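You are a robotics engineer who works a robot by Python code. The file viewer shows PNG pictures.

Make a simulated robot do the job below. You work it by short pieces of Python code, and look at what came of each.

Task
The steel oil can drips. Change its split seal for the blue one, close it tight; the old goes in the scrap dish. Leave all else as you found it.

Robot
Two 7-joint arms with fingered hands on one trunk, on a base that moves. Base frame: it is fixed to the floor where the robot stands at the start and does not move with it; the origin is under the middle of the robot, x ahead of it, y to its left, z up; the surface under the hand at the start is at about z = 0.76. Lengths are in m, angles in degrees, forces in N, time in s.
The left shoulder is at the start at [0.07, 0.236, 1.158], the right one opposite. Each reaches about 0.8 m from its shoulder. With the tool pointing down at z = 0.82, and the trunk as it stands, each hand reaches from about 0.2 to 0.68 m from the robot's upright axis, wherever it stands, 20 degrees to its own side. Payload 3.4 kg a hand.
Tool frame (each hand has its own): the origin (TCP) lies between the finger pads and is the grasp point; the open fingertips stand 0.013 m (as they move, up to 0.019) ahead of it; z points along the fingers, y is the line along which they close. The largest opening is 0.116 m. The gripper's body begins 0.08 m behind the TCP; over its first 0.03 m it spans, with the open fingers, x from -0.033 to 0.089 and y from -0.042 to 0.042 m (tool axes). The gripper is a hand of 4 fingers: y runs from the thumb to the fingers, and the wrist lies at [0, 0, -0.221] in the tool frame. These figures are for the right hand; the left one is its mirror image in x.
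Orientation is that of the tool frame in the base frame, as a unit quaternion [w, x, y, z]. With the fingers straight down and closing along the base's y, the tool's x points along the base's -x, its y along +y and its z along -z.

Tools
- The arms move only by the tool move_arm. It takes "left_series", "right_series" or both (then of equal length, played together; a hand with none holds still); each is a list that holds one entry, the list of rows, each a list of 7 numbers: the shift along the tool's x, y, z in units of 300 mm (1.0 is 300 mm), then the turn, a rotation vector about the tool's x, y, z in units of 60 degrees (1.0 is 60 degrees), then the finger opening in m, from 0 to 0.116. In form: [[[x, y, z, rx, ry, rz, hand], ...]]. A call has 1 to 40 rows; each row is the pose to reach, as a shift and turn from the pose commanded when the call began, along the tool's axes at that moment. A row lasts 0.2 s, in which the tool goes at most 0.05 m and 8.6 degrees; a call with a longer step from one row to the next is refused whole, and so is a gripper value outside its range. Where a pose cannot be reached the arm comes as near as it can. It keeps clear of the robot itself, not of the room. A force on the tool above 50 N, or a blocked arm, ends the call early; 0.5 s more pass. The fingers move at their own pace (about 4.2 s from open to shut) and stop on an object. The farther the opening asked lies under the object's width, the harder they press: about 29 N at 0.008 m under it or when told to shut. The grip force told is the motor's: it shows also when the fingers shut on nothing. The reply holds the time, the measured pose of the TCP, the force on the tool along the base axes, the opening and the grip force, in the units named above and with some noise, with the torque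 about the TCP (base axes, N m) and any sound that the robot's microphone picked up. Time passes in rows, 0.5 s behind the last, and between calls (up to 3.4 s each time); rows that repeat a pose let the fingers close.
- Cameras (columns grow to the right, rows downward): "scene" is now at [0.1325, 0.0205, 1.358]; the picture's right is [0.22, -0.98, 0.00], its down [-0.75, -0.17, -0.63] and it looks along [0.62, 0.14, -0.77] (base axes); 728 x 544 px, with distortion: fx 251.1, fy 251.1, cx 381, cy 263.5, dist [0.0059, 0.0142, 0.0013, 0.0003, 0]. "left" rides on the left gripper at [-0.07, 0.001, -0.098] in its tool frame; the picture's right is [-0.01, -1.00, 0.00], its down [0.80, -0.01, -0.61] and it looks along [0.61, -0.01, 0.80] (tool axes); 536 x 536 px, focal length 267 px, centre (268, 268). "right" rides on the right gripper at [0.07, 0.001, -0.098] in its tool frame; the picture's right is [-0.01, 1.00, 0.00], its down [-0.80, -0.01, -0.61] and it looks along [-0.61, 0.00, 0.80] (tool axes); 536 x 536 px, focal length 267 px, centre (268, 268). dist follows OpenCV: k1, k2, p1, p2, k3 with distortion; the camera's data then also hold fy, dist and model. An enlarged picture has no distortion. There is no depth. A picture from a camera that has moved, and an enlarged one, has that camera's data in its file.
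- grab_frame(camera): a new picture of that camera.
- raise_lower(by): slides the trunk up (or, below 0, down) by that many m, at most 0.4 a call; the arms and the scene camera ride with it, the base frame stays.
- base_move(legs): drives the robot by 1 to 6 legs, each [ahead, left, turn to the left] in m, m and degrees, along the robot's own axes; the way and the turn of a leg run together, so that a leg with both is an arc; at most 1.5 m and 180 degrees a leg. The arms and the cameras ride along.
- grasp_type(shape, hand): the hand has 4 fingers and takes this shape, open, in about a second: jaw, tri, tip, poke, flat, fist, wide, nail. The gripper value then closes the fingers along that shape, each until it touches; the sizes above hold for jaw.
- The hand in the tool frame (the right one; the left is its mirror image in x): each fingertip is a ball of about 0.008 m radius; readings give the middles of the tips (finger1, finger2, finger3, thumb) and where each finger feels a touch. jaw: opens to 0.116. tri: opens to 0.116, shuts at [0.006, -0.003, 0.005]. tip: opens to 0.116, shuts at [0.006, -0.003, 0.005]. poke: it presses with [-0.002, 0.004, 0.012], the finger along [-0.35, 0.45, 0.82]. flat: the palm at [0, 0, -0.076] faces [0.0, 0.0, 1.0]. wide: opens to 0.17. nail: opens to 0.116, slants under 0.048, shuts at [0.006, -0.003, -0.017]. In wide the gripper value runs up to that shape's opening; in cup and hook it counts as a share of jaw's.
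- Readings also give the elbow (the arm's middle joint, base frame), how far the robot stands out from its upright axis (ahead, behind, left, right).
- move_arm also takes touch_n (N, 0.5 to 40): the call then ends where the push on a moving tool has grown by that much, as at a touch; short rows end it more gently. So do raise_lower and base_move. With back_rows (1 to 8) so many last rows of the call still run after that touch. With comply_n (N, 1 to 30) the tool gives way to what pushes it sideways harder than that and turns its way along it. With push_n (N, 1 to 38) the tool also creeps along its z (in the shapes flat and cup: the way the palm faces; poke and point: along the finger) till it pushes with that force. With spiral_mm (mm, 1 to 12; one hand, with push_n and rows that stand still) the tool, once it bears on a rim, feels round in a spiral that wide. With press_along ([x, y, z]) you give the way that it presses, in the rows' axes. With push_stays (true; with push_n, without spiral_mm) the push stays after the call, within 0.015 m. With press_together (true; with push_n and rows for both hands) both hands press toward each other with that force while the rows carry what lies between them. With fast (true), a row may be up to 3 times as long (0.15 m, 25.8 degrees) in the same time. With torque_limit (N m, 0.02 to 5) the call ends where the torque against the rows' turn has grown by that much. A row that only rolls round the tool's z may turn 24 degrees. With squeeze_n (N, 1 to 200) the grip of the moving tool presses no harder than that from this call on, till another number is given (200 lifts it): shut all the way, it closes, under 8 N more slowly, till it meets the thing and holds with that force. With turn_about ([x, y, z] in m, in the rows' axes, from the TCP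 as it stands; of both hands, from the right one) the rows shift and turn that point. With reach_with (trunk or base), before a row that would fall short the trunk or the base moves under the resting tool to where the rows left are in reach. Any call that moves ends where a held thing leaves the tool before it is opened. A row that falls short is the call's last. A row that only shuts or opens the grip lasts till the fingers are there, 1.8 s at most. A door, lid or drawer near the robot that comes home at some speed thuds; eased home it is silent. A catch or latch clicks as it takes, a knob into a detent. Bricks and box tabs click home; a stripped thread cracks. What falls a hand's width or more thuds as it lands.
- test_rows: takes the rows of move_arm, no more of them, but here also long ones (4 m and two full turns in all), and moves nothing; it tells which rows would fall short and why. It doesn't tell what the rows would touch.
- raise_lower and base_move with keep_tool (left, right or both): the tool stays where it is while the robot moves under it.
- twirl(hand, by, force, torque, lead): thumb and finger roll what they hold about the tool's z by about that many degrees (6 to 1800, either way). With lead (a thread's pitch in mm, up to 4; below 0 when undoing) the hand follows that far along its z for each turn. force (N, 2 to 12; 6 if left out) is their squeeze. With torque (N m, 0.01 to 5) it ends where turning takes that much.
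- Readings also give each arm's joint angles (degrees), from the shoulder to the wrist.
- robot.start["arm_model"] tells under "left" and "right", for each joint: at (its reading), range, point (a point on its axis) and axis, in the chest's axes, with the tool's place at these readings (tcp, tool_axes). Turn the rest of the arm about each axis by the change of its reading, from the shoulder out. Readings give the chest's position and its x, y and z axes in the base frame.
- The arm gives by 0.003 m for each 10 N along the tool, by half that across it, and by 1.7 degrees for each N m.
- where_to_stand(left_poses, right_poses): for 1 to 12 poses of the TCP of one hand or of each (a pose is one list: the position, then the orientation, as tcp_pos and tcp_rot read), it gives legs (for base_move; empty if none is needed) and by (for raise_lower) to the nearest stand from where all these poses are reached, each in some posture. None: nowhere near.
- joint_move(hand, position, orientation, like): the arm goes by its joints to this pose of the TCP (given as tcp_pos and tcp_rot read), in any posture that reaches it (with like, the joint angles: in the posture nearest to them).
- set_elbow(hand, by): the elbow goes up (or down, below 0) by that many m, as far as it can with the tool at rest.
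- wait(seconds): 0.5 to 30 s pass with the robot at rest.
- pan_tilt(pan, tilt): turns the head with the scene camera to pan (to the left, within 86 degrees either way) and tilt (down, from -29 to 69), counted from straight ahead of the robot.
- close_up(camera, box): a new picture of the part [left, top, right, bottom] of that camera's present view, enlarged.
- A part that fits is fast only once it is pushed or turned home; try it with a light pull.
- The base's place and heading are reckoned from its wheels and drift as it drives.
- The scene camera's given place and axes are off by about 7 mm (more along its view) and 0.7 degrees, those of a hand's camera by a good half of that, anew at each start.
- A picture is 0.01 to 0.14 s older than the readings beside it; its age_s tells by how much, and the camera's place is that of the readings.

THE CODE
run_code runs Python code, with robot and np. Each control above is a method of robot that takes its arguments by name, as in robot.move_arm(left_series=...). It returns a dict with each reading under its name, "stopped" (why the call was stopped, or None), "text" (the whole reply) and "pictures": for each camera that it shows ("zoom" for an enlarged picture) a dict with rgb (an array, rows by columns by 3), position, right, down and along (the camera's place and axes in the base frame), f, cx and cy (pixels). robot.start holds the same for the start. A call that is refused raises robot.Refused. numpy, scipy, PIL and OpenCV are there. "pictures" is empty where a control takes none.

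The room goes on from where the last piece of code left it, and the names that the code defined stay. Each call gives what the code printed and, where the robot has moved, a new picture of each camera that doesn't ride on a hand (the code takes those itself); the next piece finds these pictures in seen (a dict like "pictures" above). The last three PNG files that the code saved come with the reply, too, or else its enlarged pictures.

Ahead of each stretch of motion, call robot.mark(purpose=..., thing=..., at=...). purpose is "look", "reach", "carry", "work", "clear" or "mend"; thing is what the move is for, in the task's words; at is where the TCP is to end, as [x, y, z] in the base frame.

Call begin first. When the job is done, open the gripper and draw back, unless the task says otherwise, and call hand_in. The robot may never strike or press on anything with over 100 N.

Request:
begin()

```text
The code runs in /workdir/runs/start0.
t: 0.0
left_tcp_pos: [0.2698, 0.4157, 1.0896]
left_tcp_rot: [-0.001, 0.001, 1.0, 0.001]
left_ft_force: [-0.2, -1.5, -0.2]
left_wrist_torque: [0.0, -0.03, 0.02]
left_finger_gap: 0.1156
left_gripper_force: 0.1
left_shape: jaw
left_fingertips: [[-0.0188, 0.0662, 0.0045], [0.0186, 0.0663, 0.0048], [0.019, -0.0659, 0.0057], [-0.0191, -0.0656, 0.005]]
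left_joint angles: [58.1, 120.1, -34.8, 127.7, -61.1, 100.6, -72.1]
left_elbow: [-0.0204, 0.4813, 1.2439]
right_tcp_pos: [0.5383, 0.0549, 1.0885]
right_tcp_rot: [0.0, 0.0, 1.0, 0.0]
right_ft_force: [-0.1, 0.0, 0.4]
right_wrist_torque: [0.01, -0.03, -0.02]
right_finger_gap: 0.1161
right_gripper_force: 0.1
right_shape: jaw
right_fingertips: [[0.0191, 0.066, 0.0054], [-0.0202, 0.0663, 0.0049], [-0.0184, -0.0656, 0.0043], [0.0185, -0.0658, 0.0045]]
right_joint angles: [104.2, -13.4, -78.4, 33.1, -89.2, 105.9, 138.0]
right_elbow: [0.3192, -0.1432, 1.2244]
trunk travel left (down, up): [-0.664, 0.276]
robot x, y, heading: [0.0013, 0.0021, 0.1]
stands out: [0.589, 0.263, 0.554, 0.297]
chest position: [0.0023, 0.0021, 1.1576]
chest axes: [[1.0, 0.0, -0.002], [0.0, 1.0, -0.0019], [0.002, 0.0019, 1.0]]
head pan, tilt: [12.7, 50.6]
at 0 s; pictures: scene
```

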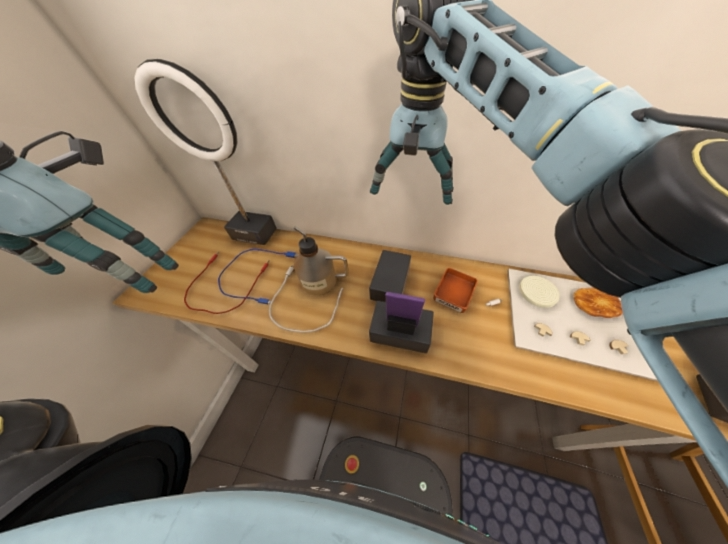

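```python
from PIL import Image
import json
print(robot.start.keys())
print({k:v for k,v in robot.start['pictures']['scene'].items() if k!='rgb'})
def save(p,name): Image.fromarray(p['rgb']).save(name)
r=robot.close_up(camera='scene',box=[270,210,390,330]); z1=r['pictures']['zoom']; save(z1,'a.png'); print(r['text'])
r=robot.close_up(camera='scene',box=[350,230,510,370]); z2=r['pictures']['zoom']; save(z2,'b.png')
r=robot.grab_frame(camera='right'); R0=r['pictures']['right']; save(R0,'c.png'); print(r['text'])
```

```text
dict_keys(['stopped', 'text', 't', 'left_tcp_pos', 'left_tcp_rot', 'left_ft_force', 'left_wrist_torque', 'left_finger_gap', 'left_gripper_force', 'left_shape', 'left_fingertips', 'left_joint angles', 'left_elbow', 'right_tcp_pos', 'right_tcp_rot', 'right_ft_force', 'right_wrist_torque', 'right_finger_gap', 'right_gripper_force', 'right_shape', 'right_fingertips', 'right_joint angles', 'right_elbow', 'trunk travel left (down, up)', 'robot x, y, heading', 'stands out', 'chest position', 'chest axes', 'head pan, tilt', 'pictures', 'arm_model'])
{'position': array([0.1325, 0.0205, 1.358 ]), 'right': array([ 0.2194, -0.9756,  0.0014]), 'down': array([-0.7548, -0.1706, -0.6333]), 'along': array([ 0.6181,  0.1379, -0.7739]), 'f': 251.1, 'cx': 381.0, 'cy': 263.5, 'fy': 251.1, 'dist': array([0.0059, 0.0142, 0.0013, 0.0003, 0.    ]), 'model': 'radial', 'age_s': 0.129}
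4.53 times; it has an f, cx and cy of its own
taken
at 0 s; pictures: a.png, b.png, c.png
```

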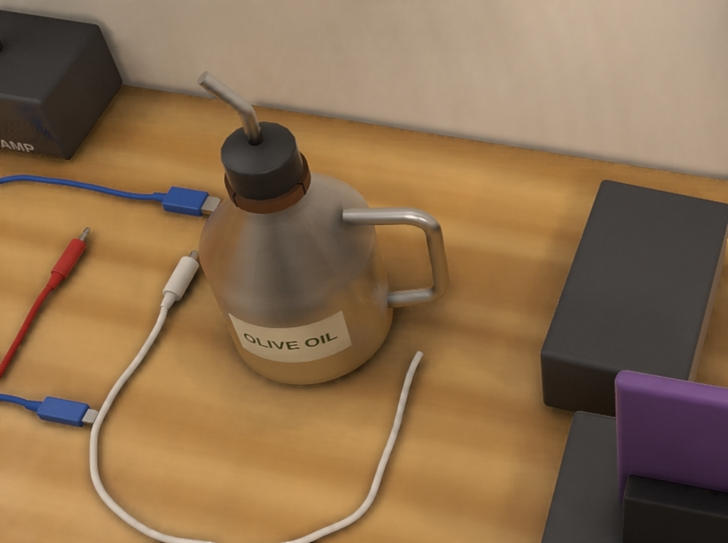

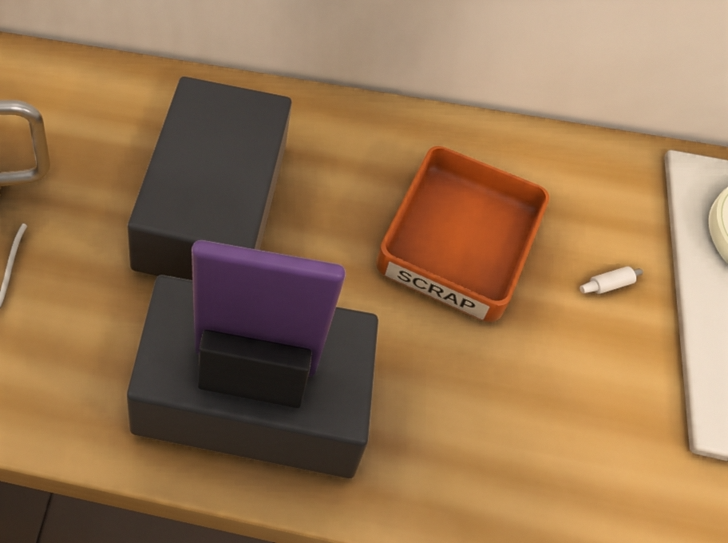

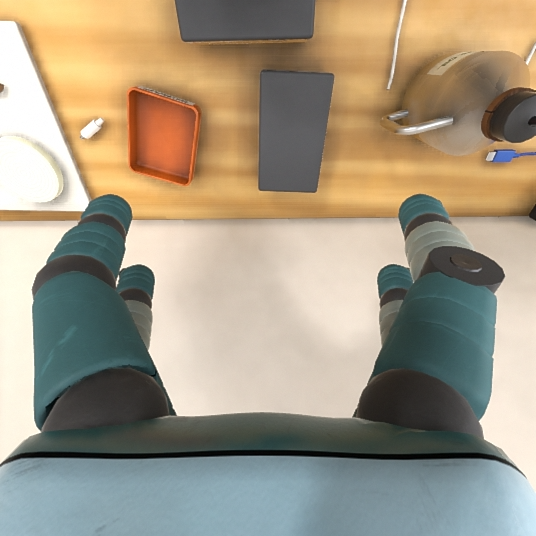

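```python
r=robot.close_up(camera='scene',box=[490,230,728,450]); save(r['pictures']['zoom'],'a.png')
r=robot.close_up(camera='scene',box=[100,180,310,350]); save(r['pictures']['zoom'],'b.png')
r=robot.grab_frame(camera='left'); L0=r['pictures']['left']; save(L0,'c.png'); print(r['text'])
print({k:v for k,v in L0.items() if k!='rgb'})
print({k:v for k,v in R0.items() if k!='rgb'})
print(robot.start['arm_model'])
```

```text
taken
{'position': array([0.3404, 0.4156, 1.186 ]), 'right': array([ 8.2e-03, -1.0e+00,  2.0e-04]), 'down': array([-0.7937, -0.0064,  0.6083]), 'along': array([-0.6082, -0.0051, -0.7938]), 'f': 266.6, 'cx': 268.0, 'cy': 268.0, 'age_s': 0.128}
{'position': array([0.4707, 0.0542, 1.1843]), 'right': array([ 9.7e-03,  1.0e+00, -9.0e-04]), 'down': array([ 0.7943, -0.0072,  0.6075]), 'along': array([ 0.6075, -0.0065, -0.7943]), 'f': 266.6, 'cx': 268.0, 'cy': 268.0, 'age_s': 0.12}
{'left': {'at': [58.13, 120.06, -34.79, 127.69, -61.13, 100.57, -72.13], 'range': [[-66.0, 170.0], [-23.0, 147.0], [-147.0, 147.0], [2.0, 144.0], [-164.0, 164.0], [-115.0, 115.0], [-172.0, 172.0]], 'point': [[0.0676, 0.167, 0.0005], [0.0676, 0.2339, 0.0007], [0.0327, 0.3049, 0.0224], [-0.0244, 0.4787, 0.0858], [0.0716, 0.4738, 0.1175], [0.2645, 0.4113, 0.1557], [0.2647, 0.4114, 0.1007]], 'axis': [[0.0, -1.0, -0.0019], [0.5263, -0.0016, 0.8503], [0.426, -0.865, -0.2652], [0.3041, 0.413, -0.8585], [-0.9347, 0.3033, -0.1852], [0.3079, 0.9514, 0.0044], [-0.0031, -0.0036, 1.0]], 'slides': [False, False, False, False, False, False, False], 'tcp': [0.2652, 0.412, -0.0657], 'tool_axes': [[-1.0, 0.0011, -0.003], [0.001, 1.0, 0.0036], [0.0031, 0.0036, -1.0]]}, 'right': {'at': [104.15, -13.37, -78.44, 33.13, -89.23, 105.89, 137.98], 'range': [[-66.0, 170.0], [-23.0, 147.0], [-147.0, 147.0],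 [2.0, 144.0], [-164.0, 164.0], [-115.0, 115.0], [-172.0, 172.0]], 'point': [[0.0676, -0.1713, -0.0001], [0.0676, -0.2382, -0.0002], [0.145, -0.2193, 0.0195], [0.3178, -0.1478, 0.0695], [0.4015, -0.0977, 0.0969], [0.5341, 0.0497, 0.1542], [0.5343, 0.0498, 0.0992]], 'axis': [[0.0, -1.0, -0.0019], [0.2464, 0.0018, -0.9692], [0.9429, 0.2308, 0.2402], [-0.1965, -0.1968, 0.9605], [0.6426, 0.7141, 0.2778], [-0.7432, 0.6691, -0.0009], [0.0035, 0.0025, -1.0]], 'slides': [False, False, False, False, False, False, False], 'tcp': [0.5348, 0.0502, -0.0672], 'tool_axes': [[-1.0, -0.0003, -0.0035], [-0.0003, 1.0, 0.0025], [0.0035, 0.0025, -1.0]]}}
at 0 s; pictures: a.png, b.png, c.png
```

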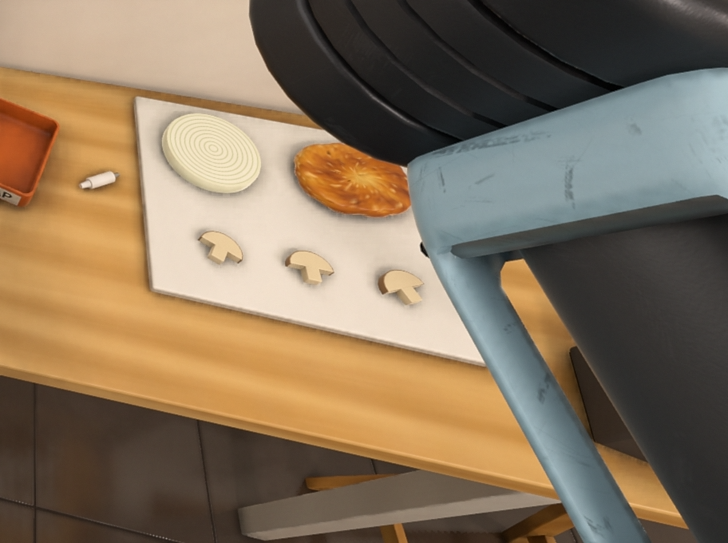

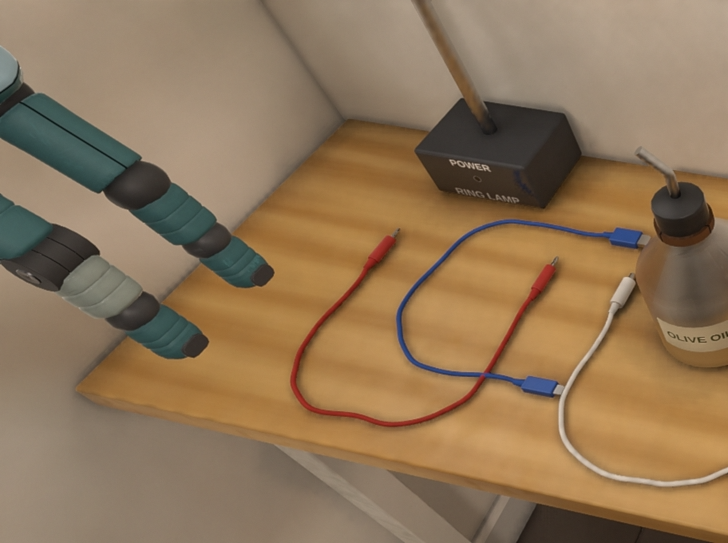

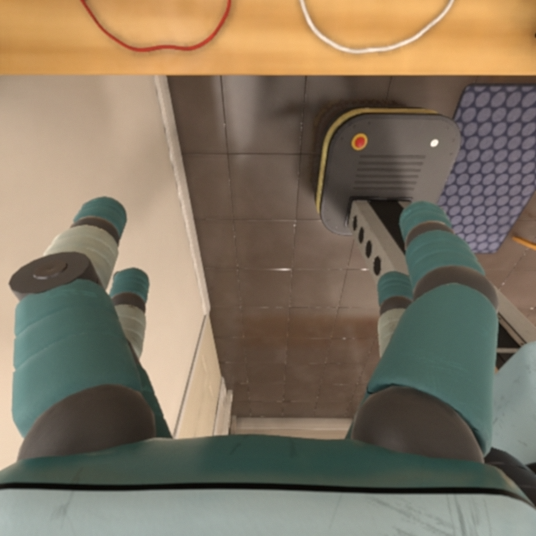

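```python
r=robot.close_up(camera='scene',box=[360,275,450,360]); save(r['pictures']['zoom'],'a.png')
r=robot.close_up(camera='right',box=[376,30,536,190]); save(r['pictures']['zoom'],'b.png'); RZ0=r['pictures']['zoom']
r=robot.close_up(camera='scene',box=[280,220,340,280]); save(r['pictures']['zoom'],'c.png'); SZ0=r['pictures']['zoom']
```

```text
at 0 s; pictures: a.png, b.png, c.png
```

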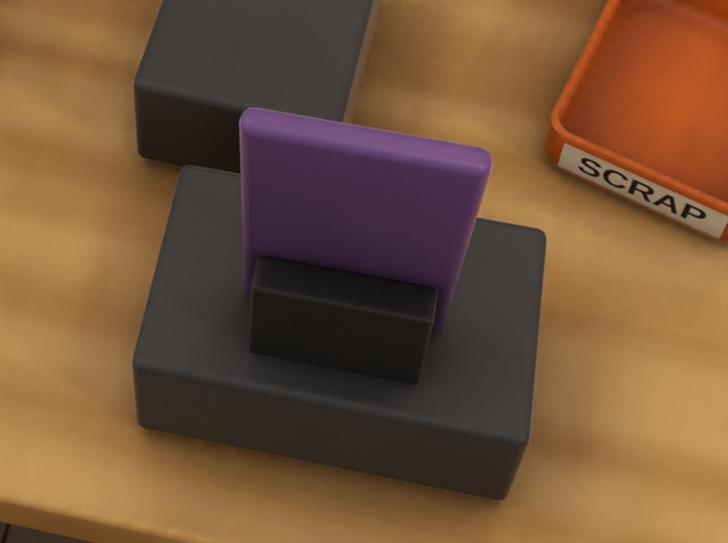

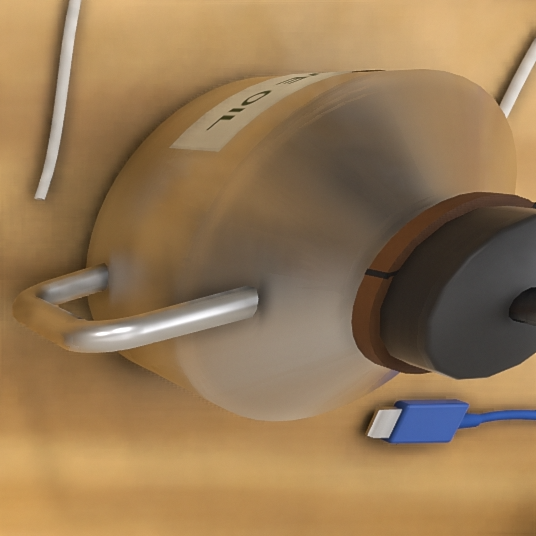

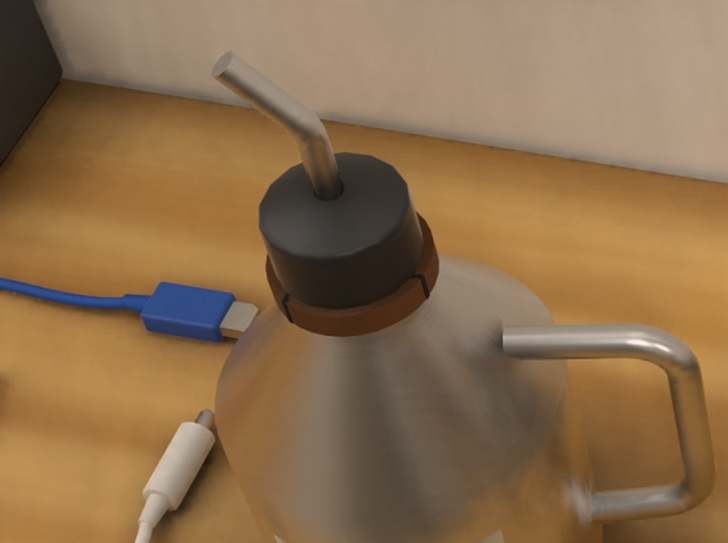

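```python
robot.mark(purpose='look',thing='blue seal',at=[0.538,0.055,1.089])
r=robot.pan_tilt(pan=-45,tilt=45); print(r['text'])
```

```text
t: 1.7
left_tcp_pos: [0.2702, 0.4156, 1.0898]
left_tcp_rot: [-0.001, 0.001, 1.0, 0.0]
left_ft_force: [-0.3, 0.7, 0.6]
left_wrist_torque: [0.0, -0.02, 0.0]
left_finger_gap: 0.1156
left_gripper_force: 0.0
left_shape: jaw
left_fingertips: [[-0.0188, 0.0662, 0.0045], [0.0186, 0.0663, 0.0048], [0.019, -0.0659, 0.0057], [-0.0191, -0.0656, 0.005]]
left_joint angles: [58.0, 119.9, -34.7, 127.5, -61.1, 100.7, -72.1]
left_elbow: [-0.0209, 0.4822, 1.2409]
right_tcp_pos: [0.5382, 0.0551, 1.0886]
right_tcp_rot: [-0.001, 0.0, 1.0, 0.0]
right_ft_force: [0.0, 0.0, -1.2]
right_wrist_torque: [0.01, 0.02, -0.05]
right_finger_gap: 0.1161
right_gripper_force: 0.1
right_shape: jaw
right_fingertips: [[0.0191, 0.066, 0.0054], [-0.0202, 0.0663, 0.0049], [-0.0184, -0.0656, 0.0043], [0.0185, -0.0658, 0.0045]]
right_joint angles: [104.2, -13.7, -78.5, 32.7, -89.2, 106.0, 137.8]
right_elbow: [0.3181, -0.144, 1.226]
trunk travel left (down, up): [-0.664, 0.276]
robot x, y, heading: [0.0013, 0.0021, 0.1]
stands out: [0.59, 0.263, 0.555, 0.298]
chest position: [0.0023, 0.002, 1.1576]
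chest axes: [[1.0, 0.0, -0.002], [0.0, 1.0, -0.0018], [0.002, 0.0018, 1.0]]
head pan, tilt: [-45.0, 45.0]
at 2 s; pictures: scene
```

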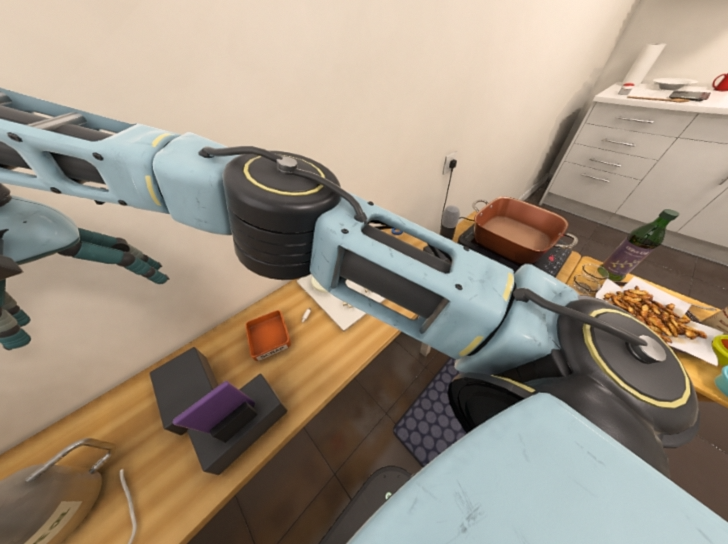

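```python
S1=seen['scene']
r=robot.close_up(camera='scene',box=[350,195,470,285]); save(r['pictures']['zoom'],'a.png'); Z=r['pictures']['zoom']
r=robot.close_up(camera='scene',box=[560,20,728,150]); save(r['pictures']['zoom'],'b.png')
r=robot.close_up(camera='scene',box=[540,190,728,400]); save(r['pictures']['zoom'],'c.png')
```

```text
at 2 s; pictures: a.png, b.png, c.png
```

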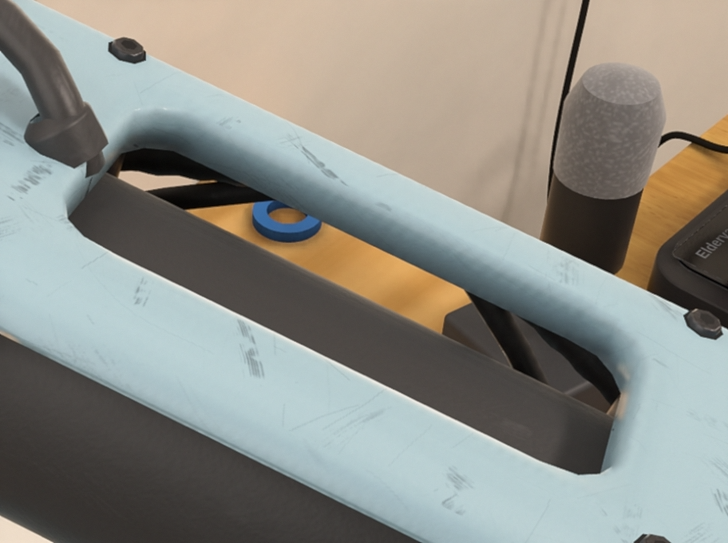

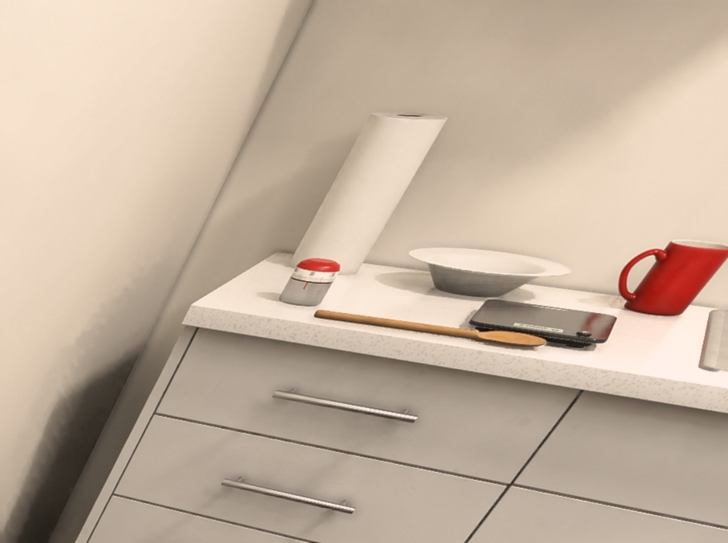

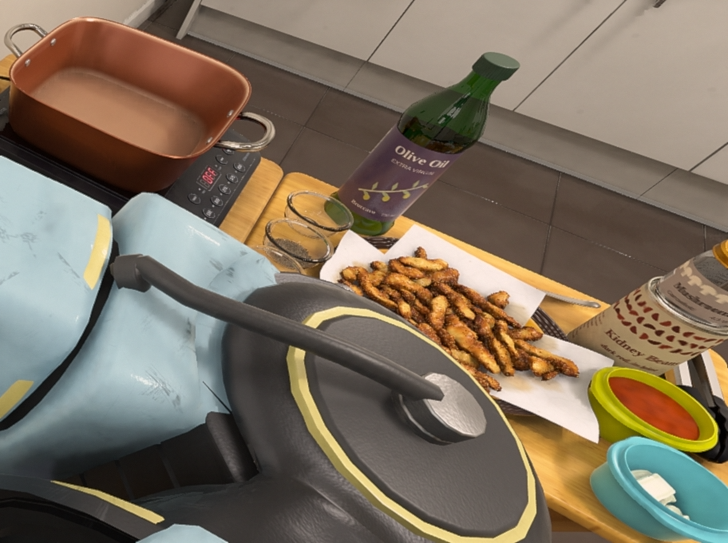

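```python
import cv2
from scipy.spatial.transform import Rotation as Rot, Slerp
np.set_printoptions(precision=4,suppress=True)
def ray(p,u,v):
    f=p['f']; fy=p.get('fy',f)
    if 'dist' in p and p['dist'] is not None and np.any(p['dist']):
        K=np.array([[f,0,p['cx']],[0,fy,p['cy']],[0,0,1]])
        x,y=cv2.undistortPoints(np.array([[[u,v]]],float),K,np.array(p['dist']))[0,0]
    else: x,y=(u-p['cx'])/f,(v-p['cy'])/fy
    d=np.array(p['right'])*x+np.array(p['down'])*y+np.array(p['along'])
    return np.array(p['position']),d/np.linalg.norm(d)
def onz(p,u,v,z):
    o,d=ray(p,u,v); return o+d*(z-o[2])/d[2]
def proj(p,X):
    d=np.array(X)-p['position']; c=np.array([d@p['right'],d@p['down'],d@p['along']])
    x,y=c[0]/c[2],c[1]/c[2]
    if 'dist' in p and p['dist'] is not None and np.any(p['dist']):
        k1,k2,p1,p2,k3=p['dist']; r2=x*x+y*y; s=1+k1*r2+k2*r2*r2+k3*r2**3
        x,y=x*s+2*p1*x*y+p2*(r2+2*x*x), y*s+p1*(r2+2*y*y)+2*p2*x*y
    return np.array([p['cx']+p['f']*x,p['cy']+p.get('fy',p['f'])*y])
def tri(*obs):
    A=np.zeros((3,3));b=np.zeros(3);rs=[]
    for p,u,v in obs:
        o,d=ray(p,u,v); M=np.eye(3)-np.outer(d,d); A+=M;b+=M@o; rs.append((o,M))
    X=np.linalg.solve(A,b); return X,[round(float(np.linalg.norm(M@(X-o))),4) for o,M in rs]
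S0=robot.start['pictures']['scene']
print({k:v for k,v in Z.items() if k!='rgb'})
print('blue',onz(Z,286,216,0.768),onz(Z,252,216,0.768),onz(Z,321,222,0.768))
print('mic base',onz(Z,445,315,0.79))
# triangulate
print('white cable end',tri((z1,420,354),(RZ0,41,198)))
print('blue plug',tri((SZ0,162,283),(RZ0,451,441)))
print('spout base',tri((SZ0,328,187),(R0,533,121)))
print('handle top at can',tri((SZ0,505,341),(RZ0,257,301)))
print('dish corner',tri((z2,437,147),(R0,190,184)), tri((z2,503,303),(R0,130,87)))
print('small white',tri((z2,612,281),(R0,91,129)))
for n,(u,v) in dict(fl=(113,301),bl=(202,217),fr=(690,432),bm=(480,262),dish=(455,291),lamp=(250,235)).items(): print(n,onz(S0,u,v,0.76))
```

```text
{'position': array([ 0.1144, -0.0591,  1.3664]), 'right': array([-0.7074, -0.7068,  0.0027]), 'down': array([-0.5011,  0.4988, -0.7071]), 'along': array([ 0.4984, -0.5016, -0.7071]), 'f': 1514.1, 'cx': 189.4, 'cy': 413.2, 'age_s': 0.138}
blue [ 0.6191 -0.6544  0.768 ] [ 0.6345 -0.6389  0.768 ] [ 0.5991 -0.6657  0.768 ]
mic base [ 0.4733 -0.6289  0.79  ]
white cable end (array([0.4988, 0.2144, 0.7573]), [0.0006, 0.0006])
blue plug (array([0.5949, 0.43  , 0.7566]), [0.0017, 0.0017])
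spout base (array([0.514 , 0.2924, 0.9159]), [0.0021, 0.0021])
handle top at can (array([0.5213, 0.2562, 0.8545]), [0.0009, 0.0009])
dish corner (array([ 0.6156, -0.0695,  0.785 ]), [0.0034, 0.0034]) (array([ 0.4923, -0.1201,  0.7852]), [0.0024, 0.0024])
small white (array([ 0.5426, -0.2016,  0.7609]), [0.0015, 0.0015])
fl [0.3258 0.8005 0.76  ]
bl [0.6797 0.8028 0.76  ]
fr [ 0.3342 -0.5432  0.76  ]
bm [ 0.6836 -0.17    0.76  ]
dish [ 0.5584 -0.0986  0.76  ]
lamp [0.6343 0.5866 0.76  ]
at 2 s; pictures: none, as the robot has not moved
```

```python
for n,(u,v) in dict(greyfoot_r=(556,443),greyfoot_l=(253,368),mat_corner=(463,453),mat_c2=(592,490),woodleg=(660,540),base_front=(385,440),base_fr=(440,470),base_fl=(335,445),wall_l=(200,455),wall_l2=(240,378)).items(): print(n,onz(S0,u,v,0.0), onz(S0,u,v,0.2))
for n,(u,v) in dict(t2a=(455,235),t2b=(570,280),t2c=(690,375),t2d=(728,405),pan=(475,235),pan2=(530,262),mic=(452,210)).items(): print(n,onz(S1,u,v,0.76),onz(S1,u,v,0.9))
r=robot.close_up(camera='scene',box=[0,420,150,544]); save(r['pictures']['zoom'],'a.png'); SZ1=r['pictures']['zoom']
r=robot.close_up(camera='scene',box=[330,300,530,500]); save(r['pictures']['zoom'],'b.png')
r=robot.close_up(camera='scene',box=[380,215,420,245]); save(r['pictures']['zoom'],'c.png'); BZ=r['pictures']['zoom']
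```

```text
greyfoot_r [ 0.4008 -0.7024  0.    ] [ 0.3613 -0.596   0.2   ]
greyfoot_l [0.3881 0.7569 0.    ] [0.3504 0.6485 0.2   ]
mat_corner [ 0.2707 -0.3108  0.    ] [ 0.2503 -0.262   0.2   ]
mat_c2 [ 0.2779 -0.8001  0.    ] [ 0.2565 -0.6793  0.2   ]
woodleg [ 0.2045 -0.9764 -0.    ] [ 0.1939 -0.8295  0.2   ]
base_front [0.2394 0.0247 0.    ] [0.2237 0.0241 0.2   ]
base_fr [ 0.1929 -0.2183  0.    ] [ 0.184  -0.1832  0.2   ]
base_fl [0.1747 0.2341 0.    ] [0.1685 0.2027 0.2   ]
wall_l [0.0257 0.7818 0.    ] [0.0414 0.6696 0.2   ]
wall_l2 [0.3306 0.7945 0.    ] [0.3014 0.6805 0.2   ]
t2a [ 0.4505 -0.8015  0.76  ] [ 0.3729 -0.6301  0.9   ]
t2b [ 0.0645 -0.8644  0.76  ] [ 0.076  -0.6785  0.9   ]
t2c [-0.2155 -0.7377  0.76  ] [-0.1393 -0.581   0.9   ]
t2d [-0.2692 -0.71    0.76  ] [-0.1806 -0.5597  0.9   ]
pan [ 0.3962 -0.8561  0.76  ] [ 0.3312 -0.6721  0.9   ]
pan2 [ 0.1868 -0.857   0.76  ] [ 0.1701 -0.6728  0.9   ]
mic [ 0.5567 -0.9405  0.76  ] [ 0.4546 -0.737   0.9   ]
at 2 s; pictures: a.png, b.png, c.png
```

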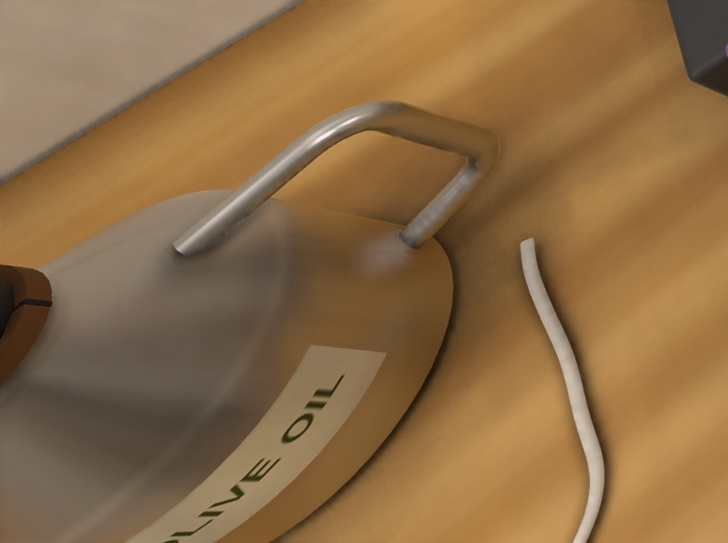

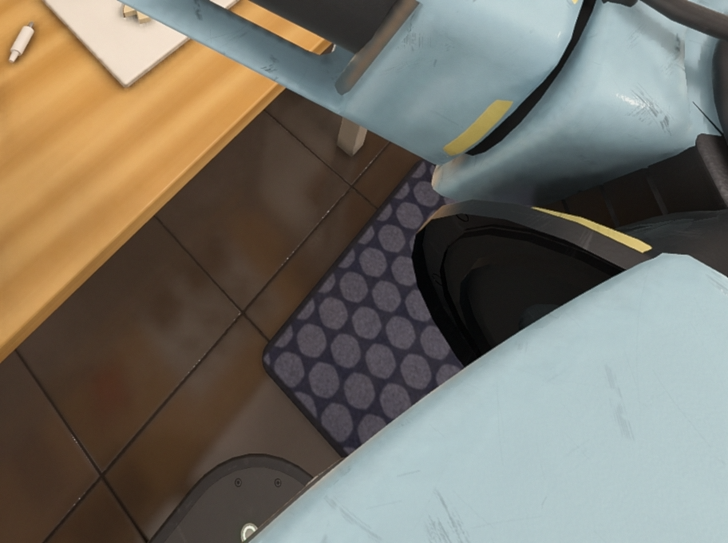

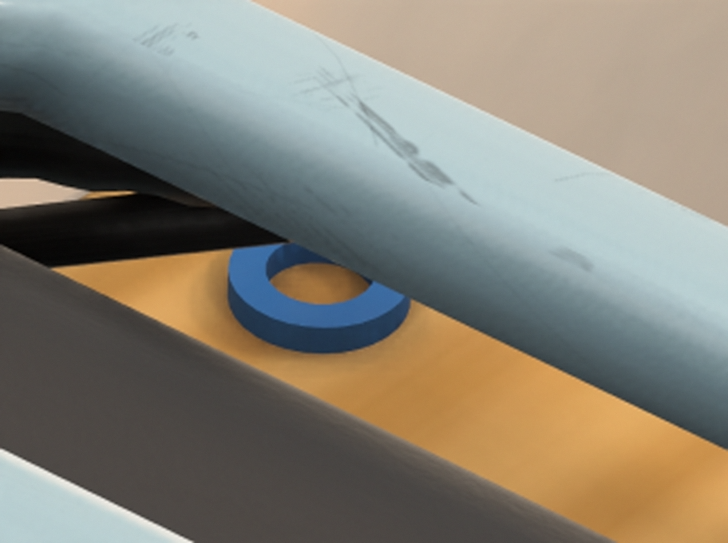

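```python
from scipy.optimize import least_squares
def circ(c,r,n=90):
    t=np.linspace(0,2*np.pi,n); return np.c_[c[0]+r*np.cos(t),c[1]+r*np.sin(t),np.full(n,c[2])]
def overlay(p,curves,name,scale=1):
    im=np.ascontiguousarray(p['rgb'].copy())
    if scale!=1: im=cv2.resize(im,None,fx=scale,fy=scale,interpolation=cv2.INTER_CUBIC)
    cols=[(0,255,0),(255,0,0),(0,255,255),(255,255,0),(255,0,255),(255,255,255)]
    for i,C in enumerate(curves):
        pts=np.array([proj(p,X) for X in C])*scale
        if len(pts)==1: cv2.circle(im,tuple(int(round(a)) for a in pts[0]),3,cols[i%6],1)
        else: cv2.polylines(im,[np.round(pts*8).astype(np.int32)],False,cols[i%6],1,cv2.LINE_AA,3)
    Image.fromarray(im).save(name)
def cres(p,pts,c,r):
    return [np.linalg.norm(onz(p,u,v,c[2])[:2]-np.array(c[:2]))-r for u,v in pts]
def fitc(p,pts,z):
    P=np.array([onz(p,u,v,z) for u,v in pts])
    s=least_squares(lambda q:np.linalg.norm(P[:,:2]-q[:2],axis=1)-q[2],[*P[:,:2].mean(0),0.02]); return s.x,round(float(np.abs(s.fun).max()),4)
capS=[(259,212),(272,182),(300,162),(345,153),(380,158),(405,180),(404,215),(380,240),(335,256),(295,255),(268,240)]
capR=[(428,335),(436,295),(465,255),(500,227),(530,216),(438,367),(465,379),(500,372),(530,355)]
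for z in (0.905,0.91,0.915,0.92): print(z,fitc(SZ0,capS,z),fitc(RZ0,capR,z))
botS=[(240,356),(265,377),(305,385),(345,374),(378,350),(393,320)]
botR=[(88,250),(102,200),(135,150),(175,108),(130,358)]
botS1=[(440,245),(453,285),(440,350),(400,425),(340,490),(290,530)]
print(fitc(z1,botS,0.757),fitc(RZ0,botR,0.757),fitc(SZ1,botS1,0.757))
print('split top',tri((SZ0,424,279),(RZ0,366,271),(SZ1,50,303)))
print('handle top corner',tri((z1,432,222),(RZ0,72,335),(SZ1,378,115)))
print('handle low corner',tri((z1,439,291),(RZ0,25,303),(SZ1,485,150)))
print('handle low attach',tri((z1,388,299),(RZ0,108,278),(SZ1,410,240)))
print('handle top attach',tri((z1,345,215),(RZ0,257,301),(SZ1,185,248)))
print('label tr',tri((z1,343,311),(RZ0,220,151),(SZ1,310,346)),'br',tri((z1,352,347),(RZ0,171,148),(SZ1,386,353)))
```

```text
0.905 (array([0.5194, 0.2974, 0.0204]), 0.0004) (array([0.5133, 0.2937, 0.0204]), 0.0006)
0.91 (array([0.5152, 0.2943, 0.0201]), 0.0004) (array([0.5125, 0.2894, 0.02  ]), 0.0006)
0.915 (array([0.5109, 0.2912, 0.0199]), 0.0004) (array([0.5118, 0.2851, 0.0197]), 0.0006)
0.92 (array([0.5066, 0.2882, 0.0197]), 0.0004) (array([0.511 , 0.2809, 0.0193]), 0.0006)
(array([0.5117, 0.2915, 0.0518]), 0.0004) (array([0.5111, 0.2879, 0.0505]), 0.0005) (array([0.5117, 0.2983, 0.0501]), 0.0006)
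split top (array([0.5092, 0.2702, 0.888 ]), [0.0026, 0.0058, 0.0049])
handle top corner (array([0.5311, 0.2071, 0.849 ]), [0.0015, 0.0063, 0.0061])
handle low corner (array([0.5304, 0.2099, 0.787 ]), [0.0018, 0.0043, 0.0055])
handle low attach (array([0.5238, 0.2438, 0.7759]), [0.0018, 0.0031, 0.0048])
handle top attach (array([0.5203, 0.2572, 0.8576]), [0.0018, 0.0033, 0.0051])
label tr (array([0.4816, 0.2512, 0.818 ]), [0.0023, 0.0037, 0.0059]) br (array([0.4815, 0.2516, 0.782 ]), [0.0027, 0.0034, 0.0058])
at 2 s; pictures: none, as the robot has not moved
```

```python
def canmodel(c,z0=0.757):
    return [circ([*c,z0],0.05),circ([*c,z0+0.07],0.05),circ([*c,z0+0.125],0.022),circ([*c,z0+0.133],0.022),circ([*c,z0+0.156],0.02)]
overlay(z1,canmodel([0.5117,0.2918]),'a.png')
overlay(RZ0,canmodel([0.5115,0.2872]),'b.png')
overlay(SZ0,canmodel([0.5122,0.2922])+[np.array([[0.5122,0.2922,0.913],[0.5122,0.2922,0.935]])],'c.png')
for z in (0.94,0.945,0.95,0.955,0.96): print(z,onz(SZ0,222,65,z))
for n,(u,v) in dict(ringbot=(215,160),ringright=(236,135),ringtop=(150,60),polebot=(246,220)).items():
    o,d=ray(S0,u,v); print(n,[o+d*(x-o[0])/d[0] for x in (0.58,0.63)])
print('purple',[onz(z2,195,243,z) for z in (0.85,0.87,0.89)],onz(z2,130,432,0.757),onz(z2,355,475,0.757),onz(z2,200,388,0.797))
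```

```text
0.94 [0.5314 0.3261 0.94  ]
0.945 [0.5266 0.3225 0.945 ]
0.95 [0.5219 0.3188 0.95  ]
0.955 [0.5171 0.3152 0.955 ]
0.96 [0.5123 0.3115 0.96  ]
ringbot [array([0.58  , 0.505 , 1.0638]), array([0.63  , 0.5592, 1.0309])]
ringright [array([0.58  , 0.4211, 1.1271]), array([0.63  , 0.4658, 1.1013])]
ringtop [array([0.58  , 0.5229, 1.2357]), array([0.63 , 0.579, 1.222])]
polebot [array([0.58  , 0.5102, 0.8865]), array([0.63  , 0.565 , 0.8339])]
purple [array([0.4536, 0.0789, 0.85  ]), array([0.441 , 0.0766, 0.87  ]), array([0.4283, 0.0743, 0.89  ])] [0.3647 0.1006 0.757 ] [ 0.3687 -0.0416  0.757 ] [0.3855 0.0604 0.797 ]
at 2 s; pictures: a.png, b.png, c.png
```

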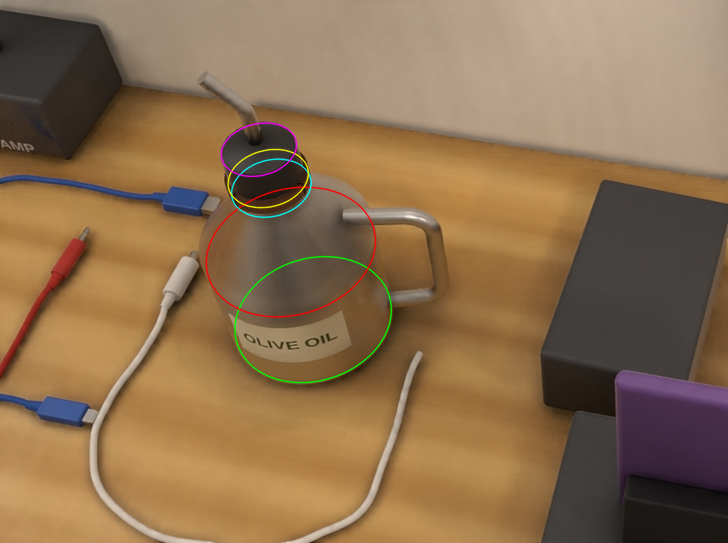

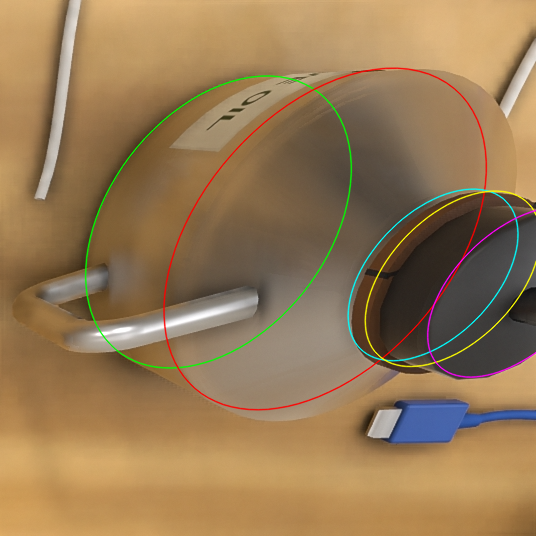

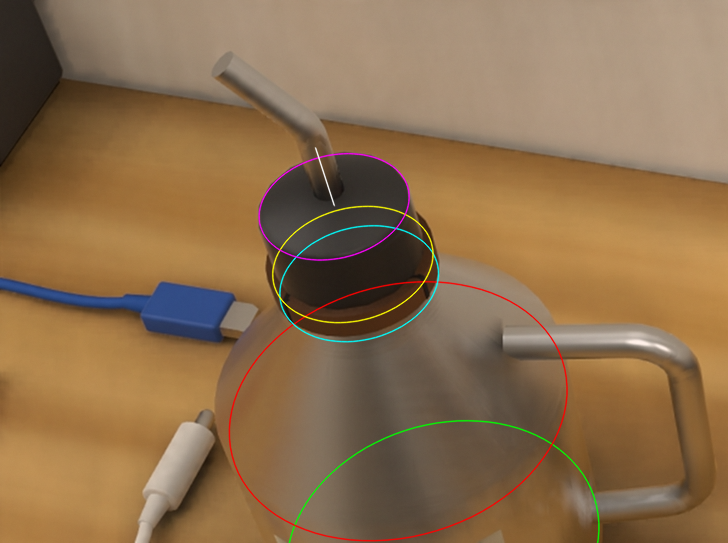

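```python
robot.mark(purpose='look',thing='steel oil can',at=[0.538,0.055,1.089])
r=robot.pan_tilt(pan=8,tilt=48); last=r
r=robot.close_up(camera='scene',box=[325,70,465,215]); HZ=r['pictures']['zoom']; save(HZ,'a.png')
r=robot.close_up(camera='scene',box=[250,215,350,315]); SZ2=r['pictures']['zoom']; save(SZ2,'b.png')
r=robot.close_up(camera='scene',box=[90,40,280,260]); LZ=r['pictures']['zoom']; save(LZ,'c.png')
```

```text
at 3 s; pictures: scene, a.png, b.png, c.png
```

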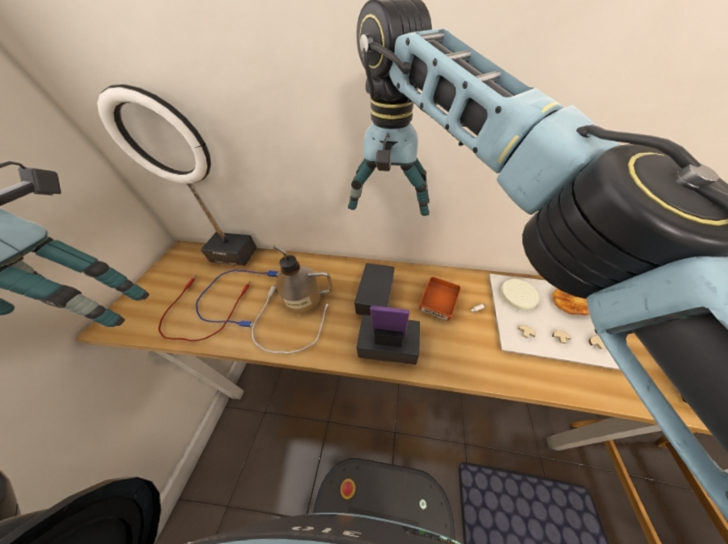

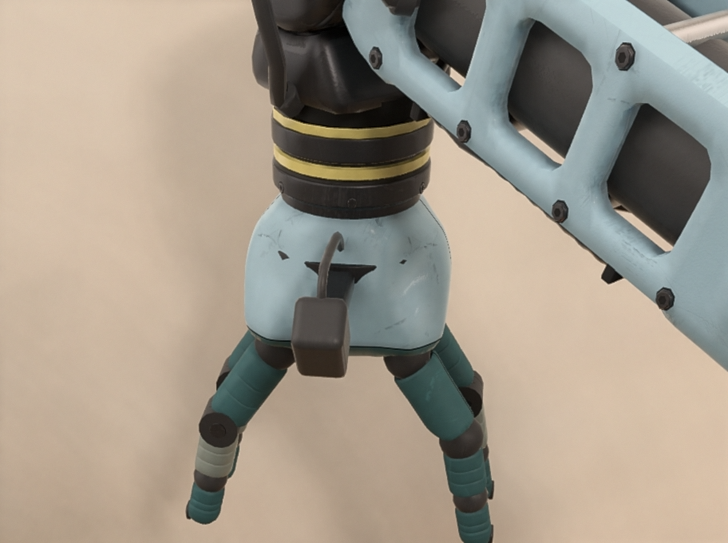

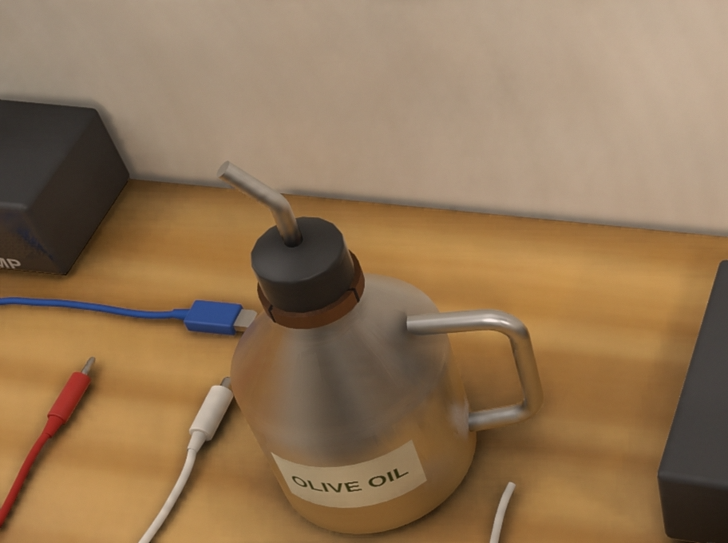

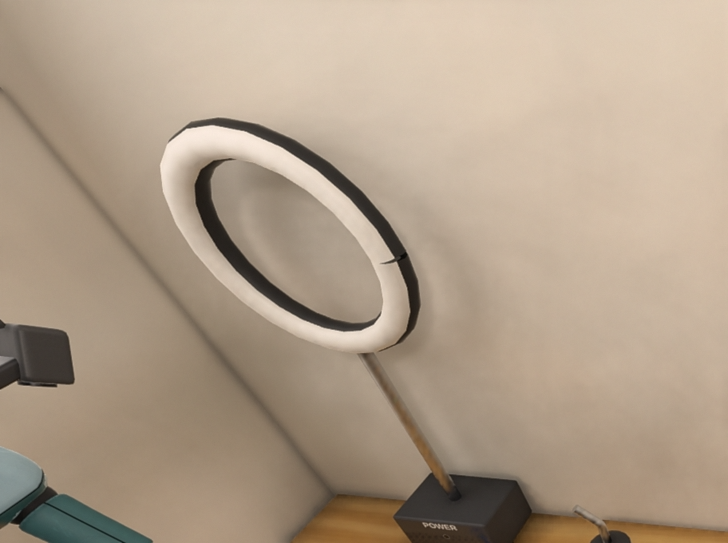

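```python
S2=seen['scene']
def onx(p,u,v,x):
    o,d=ray(p,u,v); return o+d*(x-o[0])/d[0]
tcp=np.array(last['right_tcp_pos'])
for n,(u,v) in dict(bL=(275,350),kL=(219,425),dL=(209,480),tL=(203,509),bR=(410,358),kR=(460,440),dR=(470,497),tR=(475,530)).items():
    print(n,onx(HZ,u,v,tcp[0]-0.019)-tcp)
print('ring',[onx(LZ,u,v,0.635) for u,v in [(420,290),(370,350),(200,120),(160,170),(455,495)]])
AM=robot.start['arm_model']
def fk(side,q,full=False):
    m=AM[side]; R=np.eye(3); t=np.zeros(3); pts=[]
    for i in range(7):
        a=np.array(m['axis'][i]); a=a/np.linalg.norm(a); p=np.array(m['point'][i])
        pts.append(R@p+t)
        Ri=Rot.from_rotvec(a*np.radians(q[i]-m['at'][i])).as_matrix()
        t=R@(p-Ri@p)+t; R=R@Ri
    P=R@np.array(m['tcp'])+t; T=R@np.array(m['tool_axes']).T
    return (P,T,pts) if full else (P,T)
def ik(side,P,T,q0,chest,w=0.002,elbow=None):
    m=AM[side]; lo,hi=np.array(m['range']).T
    q0=np.clip(q0,lo+0.1,hi-0.1)
    def f(q):
        p,t,pts=fk(side,q,True)
        e=[*(p+chest-P)*100,*Rot.from_matrix(t@T.T).as_rotvec()*20,*(q-q0)*w]
        if elbow is not None: e.append((pts[3][2]+chest[2]-elbow)*5)
        return e
    s=least_squares(f,q0,bounds=(lo,hi)); p,t,pts=fk(side,s.x,True)
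    return np.round(s.x,0),round(float(np.linalg.norm(s.fun[:6])),2),np.round(pts[3]+chest,3)
def Rdown(az): # tool down, tool x pointing to azimuth az (deg)
    a=np.radians(az); x=np.array([np.cos(a),np.sin(a),0]); z=np.array([0,0,-1.]); return np.c_[x,np.cross(z,x),z]
def Rside(a,p,up=False):
    a=np.radians(a);p=np.radians(p); z=np.array([np.cos(a)*np.cos(p),np.sin(a)*np.cos(p),-np.sin(p)]); y=np.array([-np.sin(a),np.cos(a),0])
    if up: y=-y
    return np.c_[np.cross(y,z),y,z]
qL=np.array(last['left_joint angles']); qR=np.array(last['right_joint angles'])
for yb in (0.0,0.1,0.2):
    ch=np.array([0.002,yb,1.1576]); print('yb',yb)
    for el in (None,1.15,1.1): print(' L',ik('left',np.array([0.511,0.29,0.909]),Rdown(180),qL,ch,elbow=el))
    for a in (0,15):
      for el in (1.05,0.95):
        print(' Rdown',a,ik('right',np.array([0.511,0.29,0.805]),Rside(a,32),qR,ch,elbow=el))
        print(' Rup',a,ik('right',np.array([0.511,0.29,0.805]),Rside(a,8,True),qR*[1,1,1,1,1,1,0],ch,elbow=el))
    print(' Rseal',ik('right',np.array([0.511,0.29,0.893]),Rdown(180),qR,ch))
```

```text
bL [-0.019   0.0277  0.0788]
kL [-0.019   0.0548  0.0412]
dL [-0.019   0.0619  0.0112]
tL [-0.019   0.0663 -0.006 ]
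bR [-0.019  -0.0298  0.0794]
kR [-0.019  -0.0551  0.0428]
dR [-0.019  -0.0632  0.0135]
tR [-0.019  -0.0679 -0.0048]
ring [array([0.635 , 0.4697, 1.0947]), array([0.635 , 0.5596, 1.0272]), array([0.635 , 0.5845, 1.2214]), array([0.635 , 0.6531, 1.1839]), array([0.635 , 0.5658, 0.829 ])]
yb 0.0
 L (array([  66.,   53.,  -63.,   91., -104.,   98.,  -56.]), 0.0, array([0.246, 0.436, 1.095]))
 L (array([ 85.,  55., -88.,  91., -93.,  88., -54.]), 0.0, array([0.248, 0.443, 1.144]))
 L (array([  68.,   53.,  -65.,   91., -103.,   97.,  -56.]), 0.0, array([0.246, 0.437, 1.1  ]))
 Rdown 0 (array([  60.,  -23.,  -94.,   53., -164.,   61.,  172.]), 8.79, array([ 0.277, -0.105,  1.035]))
 Rup 0 (array([  74.,  -23., -119.,   64., -164.,   65.,   23.]), 11.73, array([ 0.298, -0.108,  1.078]))
 Rdown 0 (array([  60.,  -23.,  -94.,   53., -164.,   61.,  172.]), 8.79, array([ 0.277, -0.105,  1.035]))
 Rup 0 (array([  74.,  -23., -119.,   64., -164.,   65.,   23.]), 11.73, array([ 0.298, -0.108,  1.078]))
 Rdown 15 (array([  62.,  -23., -100.,   53., -164.,   53.,  172.]), 5.49, array([ 0.279, -0.105,  1.039]))
 Rup 15 (array([  76.,  -23., -122.,   63., -164.,   56.,   21.]), 9.7, array([ 0.301, -0.109,  1.086]))
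 Rdown 15 (array([  62.,  -23., -100.,   53., -164.,   53.,  172.]), 5.49, array([ 0.279, -0.105,  1.039]))
 Rup 15 (array([  76.,  -23., -122.,   63., -164.,   56.,   21.]), 9.7, array([ 0.301, -0.109,  1.086]))
 Rseal (array([ 82., -23., -90.,  45., -99.,  68., 159.]), 9.48, array([ 0.308, -0.105,  1.125]))
yb 0.1
 L (array([  69.,   40.,  -67.,   91., -105.,   99.,  -43.]), 0.0, array([0.285, 0.49 , 1.09 ]))
 L (array([ 87.,  43., -90.,  91., -92.,  87., -41.]), 0.0, array([0.289, 0.499, 1.145]))
 L (array([  72.,   41.,  -71.,   91., -103.,   97.,  -43.]), 0.0, array([0.286, 0.493, 1.099]))
 Rdown 0 (array([  60.,  -23.,  -95.,   52., -164.,   73.,  172.]), 5.1, array([ 0.277, -0.005,  1.036]))
 Rup 0 (array([  75.,  -23., -129.,   68., -164.,   78.,   35.]), 6.04, array([ 0.3  , -0.011,  1.079]))
 Rdown 0 (array([  60.,  -23.,  -95.,   52., -164.,   73.,  172.]), 5.1, array([ 0.277, -0.005,  1.036]))
 Rup 0 (array([  75.,  -23., -129.,   68., -164.,   78.,   35.]), 6.04, array([ 0.3  , -0.011,  1.079]))
 Rdown 15 (array([  63.,  -15., -100.,   63., -164.,   65.,  172.]), 3.47, array([ 0.295, -0.039,  1.035]))
 Rup 15 (array([  81.,  -23., -135.,   72., -164.,   70.,   38.]), 5.18, array([ 0.308, -0.013,  1.102]))
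 Rdown 15 (array([  63.,  -15., -100.,   63., -164.,   65.,  172.]), 3.47, array([ 0.295, -0.039,  1.035]))
 Rup 15 (array([  81.,  -23., -135.,   72., -164.,   70.,   38.]), 5.18, array([ 0.308, -0.013,  1.101]))
 Rseal (array([ 84., -23., -90.,  38., -96.,  80., 151.]), 3.58, array([ 0.309, -0.005,  1.132]))
yb 0.2
 L (array([  73.,   25.,  -72.,   85., -106.,   99.,  -34.]), 0.0, array([0.32 , 0.525, 1.091]))
 L (array([ 87.,  27., -91.,  85., -92.,  87., -32.]), 0.0, array([0.326, 0.532, 1.146]))
 L (array([  75.,   26.,  -75.,   85., -104.,   97.,  -33.]), 0.0, array([0.322, 0.527, 1.099]))
 Rdown 0 (array([  60.,   -1.,  -92.,   80., -164.,   80.,  172.]), 5.6, array([ 0.307, -0.005,  1.022]))
 Rup 0 (array([  76.,  -23., -143.,   72., -164.,   89.,   50.]), 0.95, array([0.302, 0.084, 1.076]))
 Rdown 0 (array([  60.,   -1.,  -92.,   80., -164.,   80.,  172.]), 5.6, array([ 0.307, -0.005,  1.022]))
 Rup 0 (array([  76.,  -23., -143.,   72., -164.,   89.,   50.]), 0.95, array([0.302, 0.085, 1.076]))
 Rdown 15 (array([  64.,    8.,  -99.,   89., -164.,   67.,  172.]), 4.07, array([ 0.316, -0.047,  1.035]))
 Rup 15 (array([  85.,  -23., -147.,   82., -164.,   82.,   54.]), 2.85, array([0.313, 0.082, 1.113]))
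 Rdown 15 (array([  64.,    8.,  -99.,   89., -164.,   67.,  172.]), 4.07, array([ 0.316, -0.047,  1.035]))
 Rup 15 (array([  85.,  -23., -147.,   82., -164.,   82.,   54.]), 2.85, array([0.313, 0.082, 1.113]))
 Rseal (array([ 83., -12., -89.,  47., -97.,  88., 149.]), 0.0, array([0.33 , 0.045, 1.129]))
at 3 s; pictures: none, as the robot has not moved
```

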